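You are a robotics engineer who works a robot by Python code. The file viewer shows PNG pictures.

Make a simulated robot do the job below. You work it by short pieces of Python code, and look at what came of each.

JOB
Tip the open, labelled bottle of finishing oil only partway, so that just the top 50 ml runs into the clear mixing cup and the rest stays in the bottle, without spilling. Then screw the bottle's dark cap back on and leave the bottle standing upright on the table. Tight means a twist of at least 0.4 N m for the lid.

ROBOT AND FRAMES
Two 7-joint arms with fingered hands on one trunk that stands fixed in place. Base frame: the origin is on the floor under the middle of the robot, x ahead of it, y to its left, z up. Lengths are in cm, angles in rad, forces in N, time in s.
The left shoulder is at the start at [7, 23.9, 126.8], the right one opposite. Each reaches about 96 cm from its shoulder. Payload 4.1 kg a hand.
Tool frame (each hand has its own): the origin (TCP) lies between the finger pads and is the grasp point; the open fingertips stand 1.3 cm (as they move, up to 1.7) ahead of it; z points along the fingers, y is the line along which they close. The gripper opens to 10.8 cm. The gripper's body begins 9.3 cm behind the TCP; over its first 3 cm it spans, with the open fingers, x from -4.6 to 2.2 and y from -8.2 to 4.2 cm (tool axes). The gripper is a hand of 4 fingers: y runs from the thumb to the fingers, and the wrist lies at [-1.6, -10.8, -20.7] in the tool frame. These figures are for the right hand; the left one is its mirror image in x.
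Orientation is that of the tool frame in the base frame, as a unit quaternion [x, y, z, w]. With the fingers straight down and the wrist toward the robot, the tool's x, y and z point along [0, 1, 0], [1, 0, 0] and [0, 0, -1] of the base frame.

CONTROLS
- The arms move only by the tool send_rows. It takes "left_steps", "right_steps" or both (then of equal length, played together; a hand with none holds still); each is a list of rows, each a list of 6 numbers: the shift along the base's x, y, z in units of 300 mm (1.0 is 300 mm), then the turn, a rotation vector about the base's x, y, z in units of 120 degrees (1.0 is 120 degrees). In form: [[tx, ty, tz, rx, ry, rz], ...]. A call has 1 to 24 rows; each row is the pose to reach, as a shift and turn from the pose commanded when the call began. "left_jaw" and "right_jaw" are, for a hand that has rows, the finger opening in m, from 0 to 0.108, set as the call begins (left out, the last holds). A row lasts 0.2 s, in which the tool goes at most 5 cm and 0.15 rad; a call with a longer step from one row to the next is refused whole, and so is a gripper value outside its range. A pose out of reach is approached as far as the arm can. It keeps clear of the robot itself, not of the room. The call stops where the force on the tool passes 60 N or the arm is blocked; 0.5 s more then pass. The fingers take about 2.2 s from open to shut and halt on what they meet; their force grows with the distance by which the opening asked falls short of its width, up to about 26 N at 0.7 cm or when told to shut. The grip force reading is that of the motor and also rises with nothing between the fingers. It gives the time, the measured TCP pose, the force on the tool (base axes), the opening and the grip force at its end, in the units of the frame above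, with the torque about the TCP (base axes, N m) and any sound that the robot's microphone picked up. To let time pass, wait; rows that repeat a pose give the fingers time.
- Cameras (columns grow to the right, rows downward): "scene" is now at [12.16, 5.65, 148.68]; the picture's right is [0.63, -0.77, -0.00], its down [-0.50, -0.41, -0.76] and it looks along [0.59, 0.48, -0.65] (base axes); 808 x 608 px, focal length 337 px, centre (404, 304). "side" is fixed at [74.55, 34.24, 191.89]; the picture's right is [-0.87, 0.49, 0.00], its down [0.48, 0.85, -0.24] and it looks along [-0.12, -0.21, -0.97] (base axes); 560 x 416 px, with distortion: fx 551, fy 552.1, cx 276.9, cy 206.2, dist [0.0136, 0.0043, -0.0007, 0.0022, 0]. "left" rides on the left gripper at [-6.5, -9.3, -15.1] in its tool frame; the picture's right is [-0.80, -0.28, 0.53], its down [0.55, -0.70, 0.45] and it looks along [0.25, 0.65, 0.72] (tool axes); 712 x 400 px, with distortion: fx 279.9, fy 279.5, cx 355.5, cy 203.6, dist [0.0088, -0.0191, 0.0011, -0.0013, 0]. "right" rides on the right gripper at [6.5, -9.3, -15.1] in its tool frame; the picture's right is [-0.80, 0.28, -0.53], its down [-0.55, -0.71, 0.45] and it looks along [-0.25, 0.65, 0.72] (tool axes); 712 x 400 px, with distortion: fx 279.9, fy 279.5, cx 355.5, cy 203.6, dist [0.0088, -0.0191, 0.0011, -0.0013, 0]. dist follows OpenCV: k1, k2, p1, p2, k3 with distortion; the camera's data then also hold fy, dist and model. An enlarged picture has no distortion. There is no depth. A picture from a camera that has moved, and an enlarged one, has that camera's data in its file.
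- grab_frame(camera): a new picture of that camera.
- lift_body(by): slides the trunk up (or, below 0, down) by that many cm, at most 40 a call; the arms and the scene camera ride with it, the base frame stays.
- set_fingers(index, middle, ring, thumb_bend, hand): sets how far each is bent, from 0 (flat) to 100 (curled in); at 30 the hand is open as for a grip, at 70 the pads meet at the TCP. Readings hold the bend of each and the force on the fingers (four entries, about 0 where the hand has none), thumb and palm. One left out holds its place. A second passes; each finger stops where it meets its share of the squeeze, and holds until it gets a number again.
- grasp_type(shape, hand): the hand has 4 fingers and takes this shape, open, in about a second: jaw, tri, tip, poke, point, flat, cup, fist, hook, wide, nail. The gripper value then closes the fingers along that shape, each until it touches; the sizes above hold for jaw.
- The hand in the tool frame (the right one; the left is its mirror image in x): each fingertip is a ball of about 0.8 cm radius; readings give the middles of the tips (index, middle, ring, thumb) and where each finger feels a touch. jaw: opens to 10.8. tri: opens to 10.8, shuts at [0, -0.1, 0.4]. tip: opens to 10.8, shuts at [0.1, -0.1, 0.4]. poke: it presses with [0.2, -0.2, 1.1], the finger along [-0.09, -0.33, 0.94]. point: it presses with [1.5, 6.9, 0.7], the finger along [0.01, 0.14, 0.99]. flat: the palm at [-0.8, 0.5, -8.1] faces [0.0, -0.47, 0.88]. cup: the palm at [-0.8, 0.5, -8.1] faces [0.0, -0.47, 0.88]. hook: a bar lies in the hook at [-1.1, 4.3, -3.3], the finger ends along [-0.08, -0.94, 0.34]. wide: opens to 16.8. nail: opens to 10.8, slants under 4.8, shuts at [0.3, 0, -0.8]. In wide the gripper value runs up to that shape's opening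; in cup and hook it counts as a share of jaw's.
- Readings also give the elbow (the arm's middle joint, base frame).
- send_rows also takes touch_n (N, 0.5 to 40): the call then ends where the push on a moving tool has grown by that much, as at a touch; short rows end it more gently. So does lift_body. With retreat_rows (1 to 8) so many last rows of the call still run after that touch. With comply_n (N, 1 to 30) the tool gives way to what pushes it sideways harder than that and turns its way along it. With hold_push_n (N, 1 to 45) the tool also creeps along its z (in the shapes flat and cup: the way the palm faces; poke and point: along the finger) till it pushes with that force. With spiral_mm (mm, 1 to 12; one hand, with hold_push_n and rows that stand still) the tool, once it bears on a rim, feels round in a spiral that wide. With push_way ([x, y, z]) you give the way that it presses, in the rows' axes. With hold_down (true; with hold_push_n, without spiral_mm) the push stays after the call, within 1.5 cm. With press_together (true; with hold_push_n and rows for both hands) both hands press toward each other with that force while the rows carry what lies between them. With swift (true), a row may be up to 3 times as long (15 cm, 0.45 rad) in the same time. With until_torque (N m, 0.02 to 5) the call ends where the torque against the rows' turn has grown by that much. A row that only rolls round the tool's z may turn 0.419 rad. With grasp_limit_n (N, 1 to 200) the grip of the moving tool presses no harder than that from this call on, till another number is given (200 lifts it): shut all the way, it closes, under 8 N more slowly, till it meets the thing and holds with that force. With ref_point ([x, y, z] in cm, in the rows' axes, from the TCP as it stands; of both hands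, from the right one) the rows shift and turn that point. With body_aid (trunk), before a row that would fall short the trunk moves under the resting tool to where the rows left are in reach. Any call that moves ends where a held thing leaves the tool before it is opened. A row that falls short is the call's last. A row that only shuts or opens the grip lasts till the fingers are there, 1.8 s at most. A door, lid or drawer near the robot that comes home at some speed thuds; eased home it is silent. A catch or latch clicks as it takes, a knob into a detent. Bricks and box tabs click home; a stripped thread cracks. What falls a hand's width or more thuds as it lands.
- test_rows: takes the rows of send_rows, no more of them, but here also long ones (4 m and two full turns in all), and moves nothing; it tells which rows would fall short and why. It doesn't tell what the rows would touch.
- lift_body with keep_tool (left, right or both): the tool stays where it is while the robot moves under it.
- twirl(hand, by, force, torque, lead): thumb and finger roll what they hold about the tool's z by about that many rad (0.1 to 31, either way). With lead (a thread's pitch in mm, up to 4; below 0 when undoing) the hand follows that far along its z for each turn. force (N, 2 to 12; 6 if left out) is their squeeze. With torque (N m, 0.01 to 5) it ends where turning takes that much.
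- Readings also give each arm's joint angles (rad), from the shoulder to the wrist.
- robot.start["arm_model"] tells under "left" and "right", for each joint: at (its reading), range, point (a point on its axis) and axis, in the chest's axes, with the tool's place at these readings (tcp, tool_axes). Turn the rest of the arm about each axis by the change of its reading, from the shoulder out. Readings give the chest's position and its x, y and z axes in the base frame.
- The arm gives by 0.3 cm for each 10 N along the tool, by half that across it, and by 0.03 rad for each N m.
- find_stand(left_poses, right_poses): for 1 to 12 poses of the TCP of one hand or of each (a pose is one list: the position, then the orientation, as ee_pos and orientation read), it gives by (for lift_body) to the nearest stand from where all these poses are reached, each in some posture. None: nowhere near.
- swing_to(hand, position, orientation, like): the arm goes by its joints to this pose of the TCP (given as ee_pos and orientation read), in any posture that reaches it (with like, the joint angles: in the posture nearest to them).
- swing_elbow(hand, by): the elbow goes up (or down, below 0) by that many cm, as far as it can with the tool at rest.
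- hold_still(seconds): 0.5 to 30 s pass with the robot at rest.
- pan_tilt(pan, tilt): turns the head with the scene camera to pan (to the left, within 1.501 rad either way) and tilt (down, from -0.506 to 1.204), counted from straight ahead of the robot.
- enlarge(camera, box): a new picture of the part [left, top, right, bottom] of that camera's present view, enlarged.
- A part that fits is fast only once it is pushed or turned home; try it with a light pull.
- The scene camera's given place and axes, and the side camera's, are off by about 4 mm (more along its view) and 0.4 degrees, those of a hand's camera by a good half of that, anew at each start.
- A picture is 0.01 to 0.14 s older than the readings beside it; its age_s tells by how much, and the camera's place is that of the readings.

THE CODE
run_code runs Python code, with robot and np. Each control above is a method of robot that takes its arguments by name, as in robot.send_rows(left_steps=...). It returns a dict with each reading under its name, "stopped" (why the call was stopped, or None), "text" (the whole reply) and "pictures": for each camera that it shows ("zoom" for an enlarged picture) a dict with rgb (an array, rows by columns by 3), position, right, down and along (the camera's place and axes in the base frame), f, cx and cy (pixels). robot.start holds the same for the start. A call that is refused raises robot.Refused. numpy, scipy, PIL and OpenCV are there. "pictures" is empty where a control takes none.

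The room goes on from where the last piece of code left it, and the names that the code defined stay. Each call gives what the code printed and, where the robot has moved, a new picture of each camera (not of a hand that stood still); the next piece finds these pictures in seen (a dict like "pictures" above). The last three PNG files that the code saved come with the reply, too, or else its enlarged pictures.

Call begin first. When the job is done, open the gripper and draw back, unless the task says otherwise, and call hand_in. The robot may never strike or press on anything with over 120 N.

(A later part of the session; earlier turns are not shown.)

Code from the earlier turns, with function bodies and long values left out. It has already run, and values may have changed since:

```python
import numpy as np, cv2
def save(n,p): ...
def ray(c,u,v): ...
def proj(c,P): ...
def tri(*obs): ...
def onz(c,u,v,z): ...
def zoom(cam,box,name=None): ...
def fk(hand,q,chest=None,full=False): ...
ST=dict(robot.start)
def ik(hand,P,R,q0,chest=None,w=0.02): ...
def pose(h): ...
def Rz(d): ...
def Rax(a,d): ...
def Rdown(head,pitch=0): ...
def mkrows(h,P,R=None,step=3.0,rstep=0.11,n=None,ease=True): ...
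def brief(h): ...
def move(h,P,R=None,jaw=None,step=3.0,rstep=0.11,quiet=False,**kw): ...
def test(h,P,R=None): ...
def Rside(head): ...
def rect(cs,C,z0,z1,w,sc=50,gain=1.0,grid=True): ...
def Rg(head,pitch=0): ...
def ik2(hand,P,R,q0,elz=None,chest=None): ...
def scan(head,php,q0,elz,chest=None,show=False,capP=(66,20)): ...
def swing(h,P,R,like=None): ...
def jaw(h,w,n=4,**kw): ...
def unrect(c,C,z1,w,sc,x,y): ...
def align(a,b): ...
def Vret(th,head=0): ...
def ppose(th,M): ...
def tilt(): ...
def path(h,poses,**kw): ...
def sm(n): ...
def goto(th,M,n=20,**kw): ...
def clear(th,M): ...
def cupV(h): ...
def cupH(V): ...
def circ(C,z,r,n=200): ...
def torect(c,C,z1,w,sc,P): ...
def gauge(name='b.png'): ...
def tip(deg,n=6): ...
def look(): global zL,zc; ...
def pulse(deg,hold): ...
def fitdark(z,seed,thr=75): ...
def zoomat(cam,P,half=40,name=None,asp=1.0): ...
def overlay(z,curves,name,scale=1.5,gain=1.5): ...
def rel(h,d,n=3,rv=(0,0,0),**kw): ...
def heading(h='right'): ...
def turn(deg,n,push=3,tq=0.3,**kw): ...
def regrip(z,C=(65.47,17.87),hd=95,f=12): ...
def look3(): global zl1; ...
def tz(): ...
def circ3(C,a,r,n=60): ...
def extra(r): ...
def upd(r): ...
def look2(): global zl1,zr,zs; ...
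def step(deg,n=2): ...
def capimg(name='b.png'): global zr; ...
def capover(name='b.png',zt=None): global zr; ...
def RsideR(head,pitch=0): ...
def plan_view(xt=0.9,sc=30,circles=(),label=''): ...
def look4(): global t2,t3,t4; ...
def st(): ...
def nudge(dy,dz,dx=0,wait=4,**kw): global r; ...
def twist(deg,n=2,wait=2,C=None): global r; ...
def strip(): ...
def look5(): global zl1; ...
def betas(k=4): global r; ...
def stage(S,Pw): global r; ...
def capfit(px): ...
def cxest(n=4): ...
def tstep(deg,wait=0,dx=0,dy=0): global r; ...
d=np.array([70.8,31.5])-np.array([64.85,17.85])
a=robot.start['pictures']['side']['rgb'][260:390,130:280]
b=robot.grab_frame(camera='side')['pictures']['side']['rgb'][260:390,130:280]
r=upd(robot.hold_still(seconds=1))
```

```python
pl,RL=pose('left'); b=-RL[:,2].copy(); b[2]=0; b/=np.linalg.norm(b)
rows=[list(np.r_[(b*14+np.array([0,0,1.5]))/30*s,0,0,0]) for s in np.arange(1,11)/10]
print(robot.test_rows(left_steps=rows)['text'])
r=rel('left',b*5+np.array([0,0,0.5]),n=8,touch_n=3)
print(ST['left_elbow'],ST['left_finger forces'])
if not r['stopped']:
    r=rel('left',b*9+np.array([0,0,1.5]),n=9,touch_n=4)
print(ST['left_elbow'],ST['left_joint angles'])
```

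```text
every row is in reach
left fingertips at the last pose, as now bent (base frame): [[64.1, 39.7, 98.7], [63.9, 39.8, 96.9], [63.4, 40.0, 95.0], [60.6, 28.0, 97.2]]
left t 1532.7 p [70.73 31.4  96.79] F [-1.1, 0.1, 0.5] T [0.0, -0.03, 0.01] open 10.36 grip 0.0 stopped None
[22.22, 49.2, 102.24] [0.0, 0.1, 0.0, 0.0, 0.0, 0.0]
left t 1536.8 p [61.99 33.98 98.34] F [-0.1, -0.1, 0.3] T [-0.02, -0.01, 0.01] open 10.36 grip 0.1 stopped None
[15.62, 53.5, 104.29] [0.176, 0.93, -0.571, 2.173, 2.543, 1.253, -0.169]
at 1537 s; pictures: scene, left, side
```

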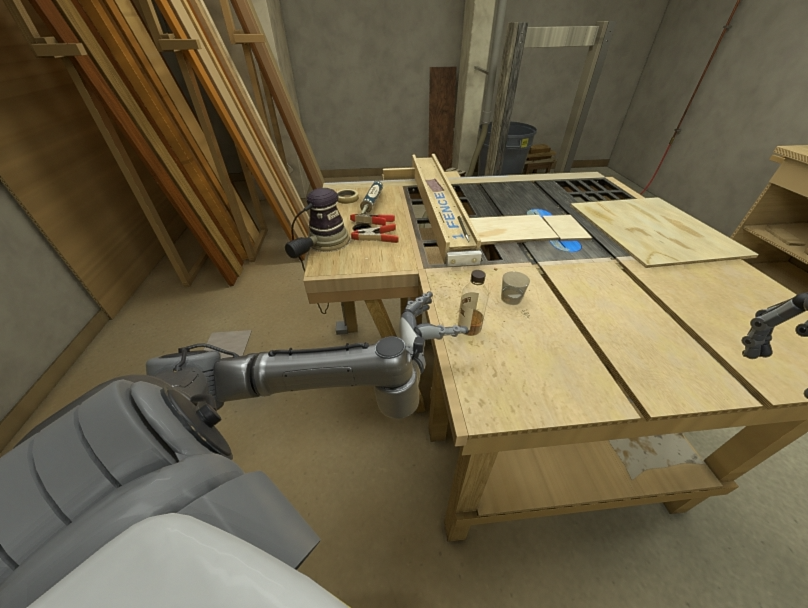

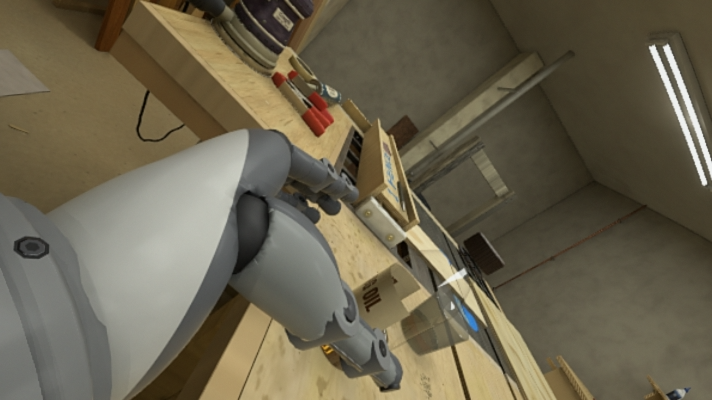

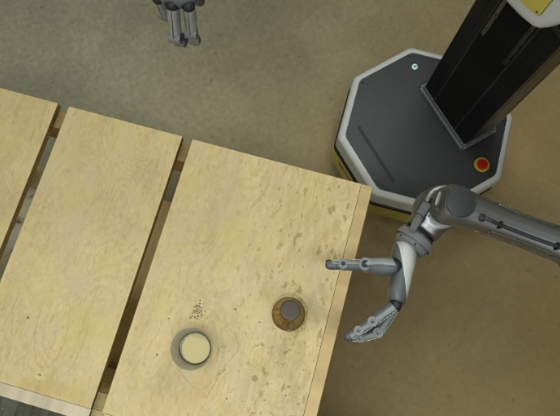

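```python
dd=np.array([-6,7,6.])
print(robot.test_rows(left_steps=[list(np.r_[dd/30*s,0,0,0]) for s in np.arange(1,6)/5])['text'])
r=rel('left',dd,n=8,touch_n=5)
r=upd(robot.hold_still(seconds=3)); print(r['left_mean force'],r['right_mean force'],r['left_opening'],r['right_opening'])
z1=zoom('scene',[440,255,550,345],'a.png'); z2=zoom('right',[215,15,365,125],'b.png')
a=robot.start['pictures']['side']['rgb']; b=robot.grab_frame(camera='side')['pictures']['side']['rgb']
save('c.png',np.hstack([a,b]))
```

```text
every row is in reach
left fingertips at the last pose, as now bent (base frame): [[58.1, 46.7, 105.2], [57.9, 46.8, 103.4], [57.4, 47.0, 101.5], [54.6, 35.0, 103.7]]
left t 1541.7 p [ 55.86  41.02 104.31] F [0.4, -0.2, -0.8] T [0.01, -0.01, 0.01] open 10.36 grip 0.1 stopped None
[-0.16, -0.12, 0.14] [0.07, -0.15, 0.08] 10.36 5.04
at 1545 s; pictures: scene, left, side, a.png, b.png, c.png
```

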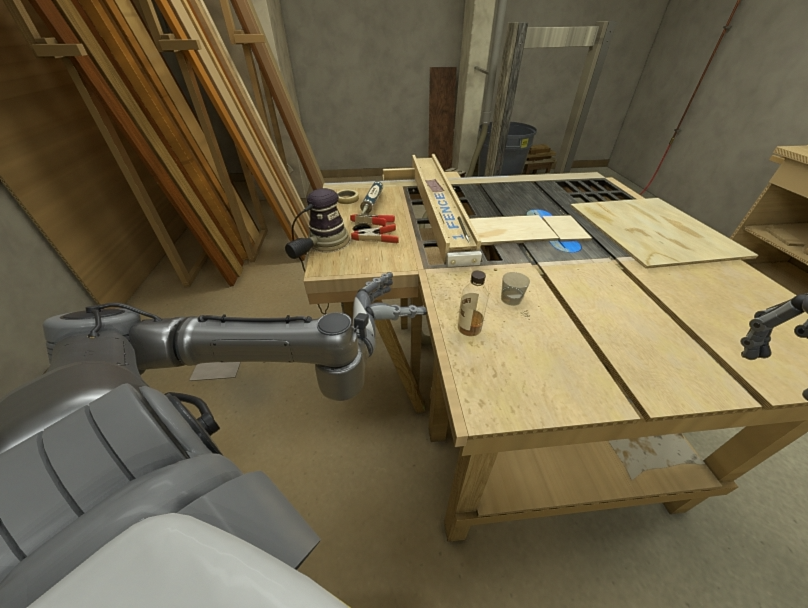

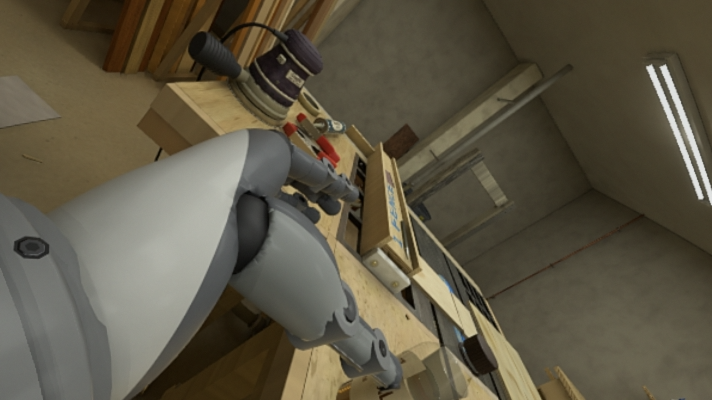

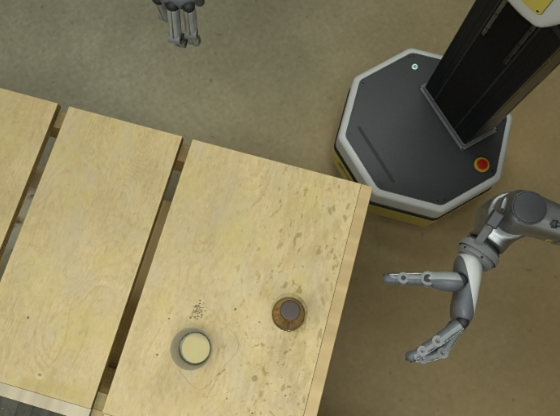

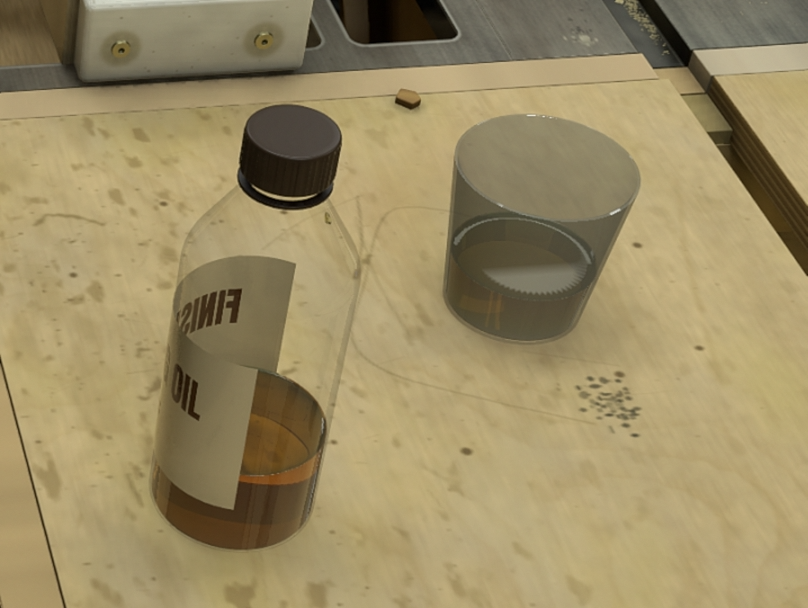

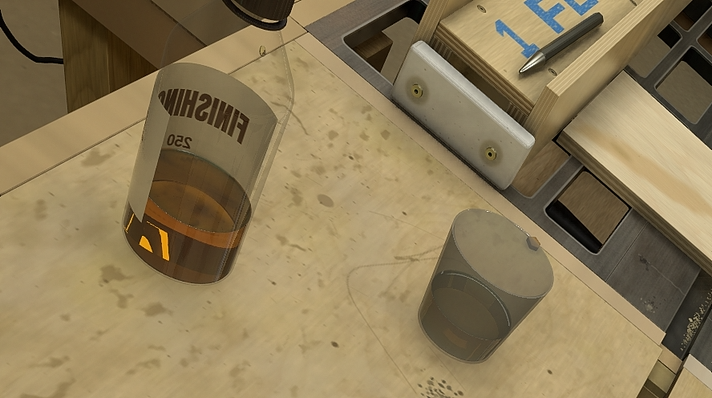

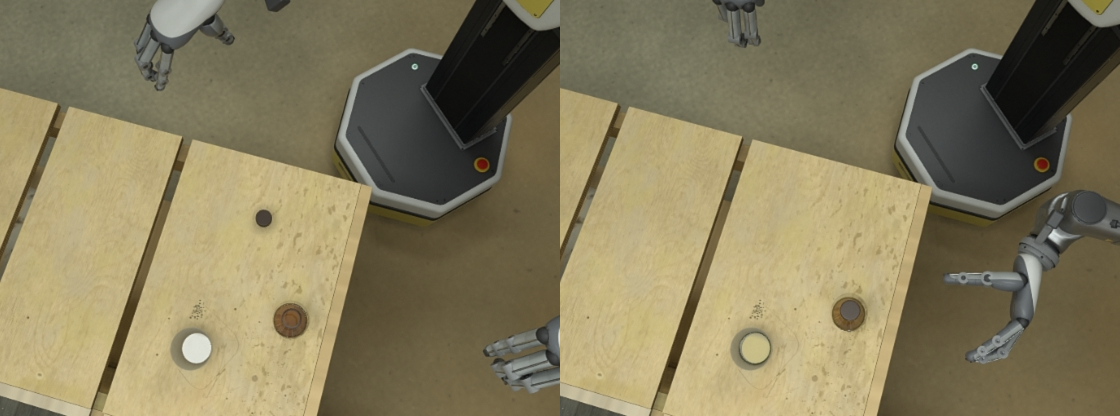

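```python
r=jaw('right',0.108,n=8)
r=upd(robot.hold_still(seconds=1)); print(r['left_opening'],r['right_opening'],r['left_mean force'],r['right_mean force'])
```

```text
right t 1548.2 p [ 62.04 -14.02 115.99] F [-0.2, 0.2, 0.6] T [0.02, -0.01, -0.02] open 10.51 grip 0.0 stopped None
[31.0, 30.0, 95.0, 32.0] [0.1, 0.0, 0.0, 0.0, 0.0, 0.0] [[0.9, 5.95, 0.51], [-0.87, 6.09, 0.44], [-2.69, -0.73, -6.06], [-0.72, -6.14, 0.13]]
10.36 10.51 [-0.23, 0.38, -0.05] [0.31, -0.11, -0.26]
at 1549 s; pictures: scene, right, side
```

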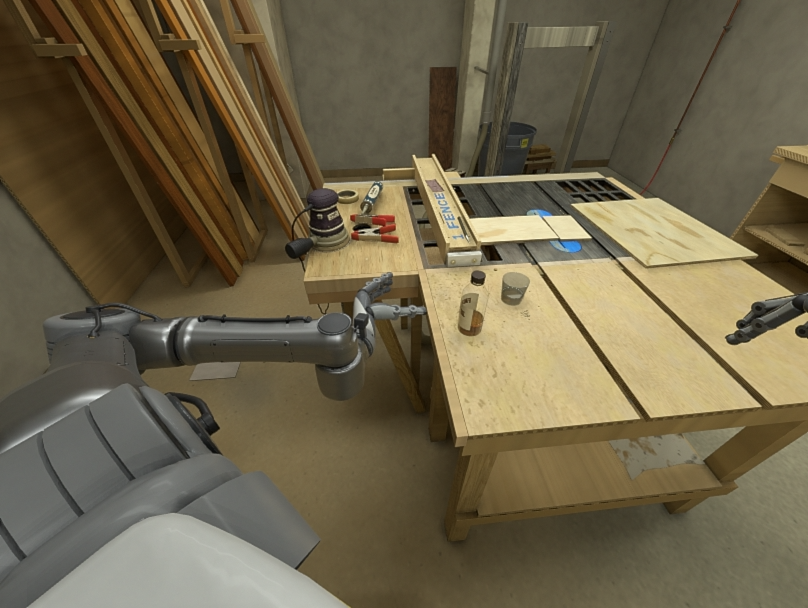

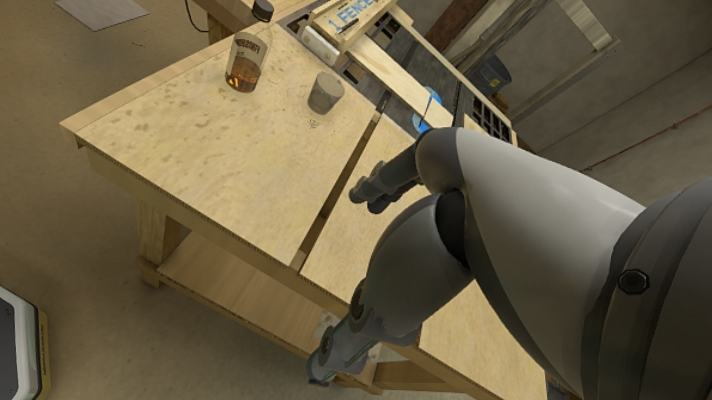

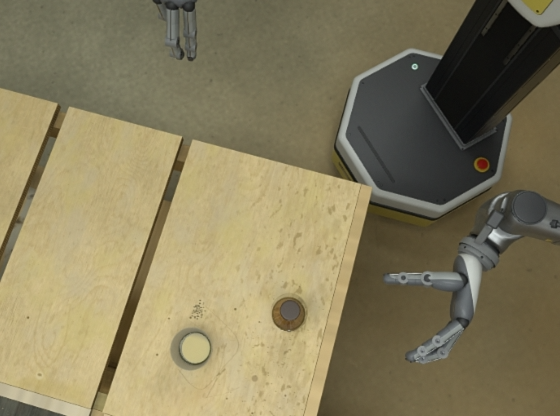

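Request:
hand_in()

```text
Handed in.
```

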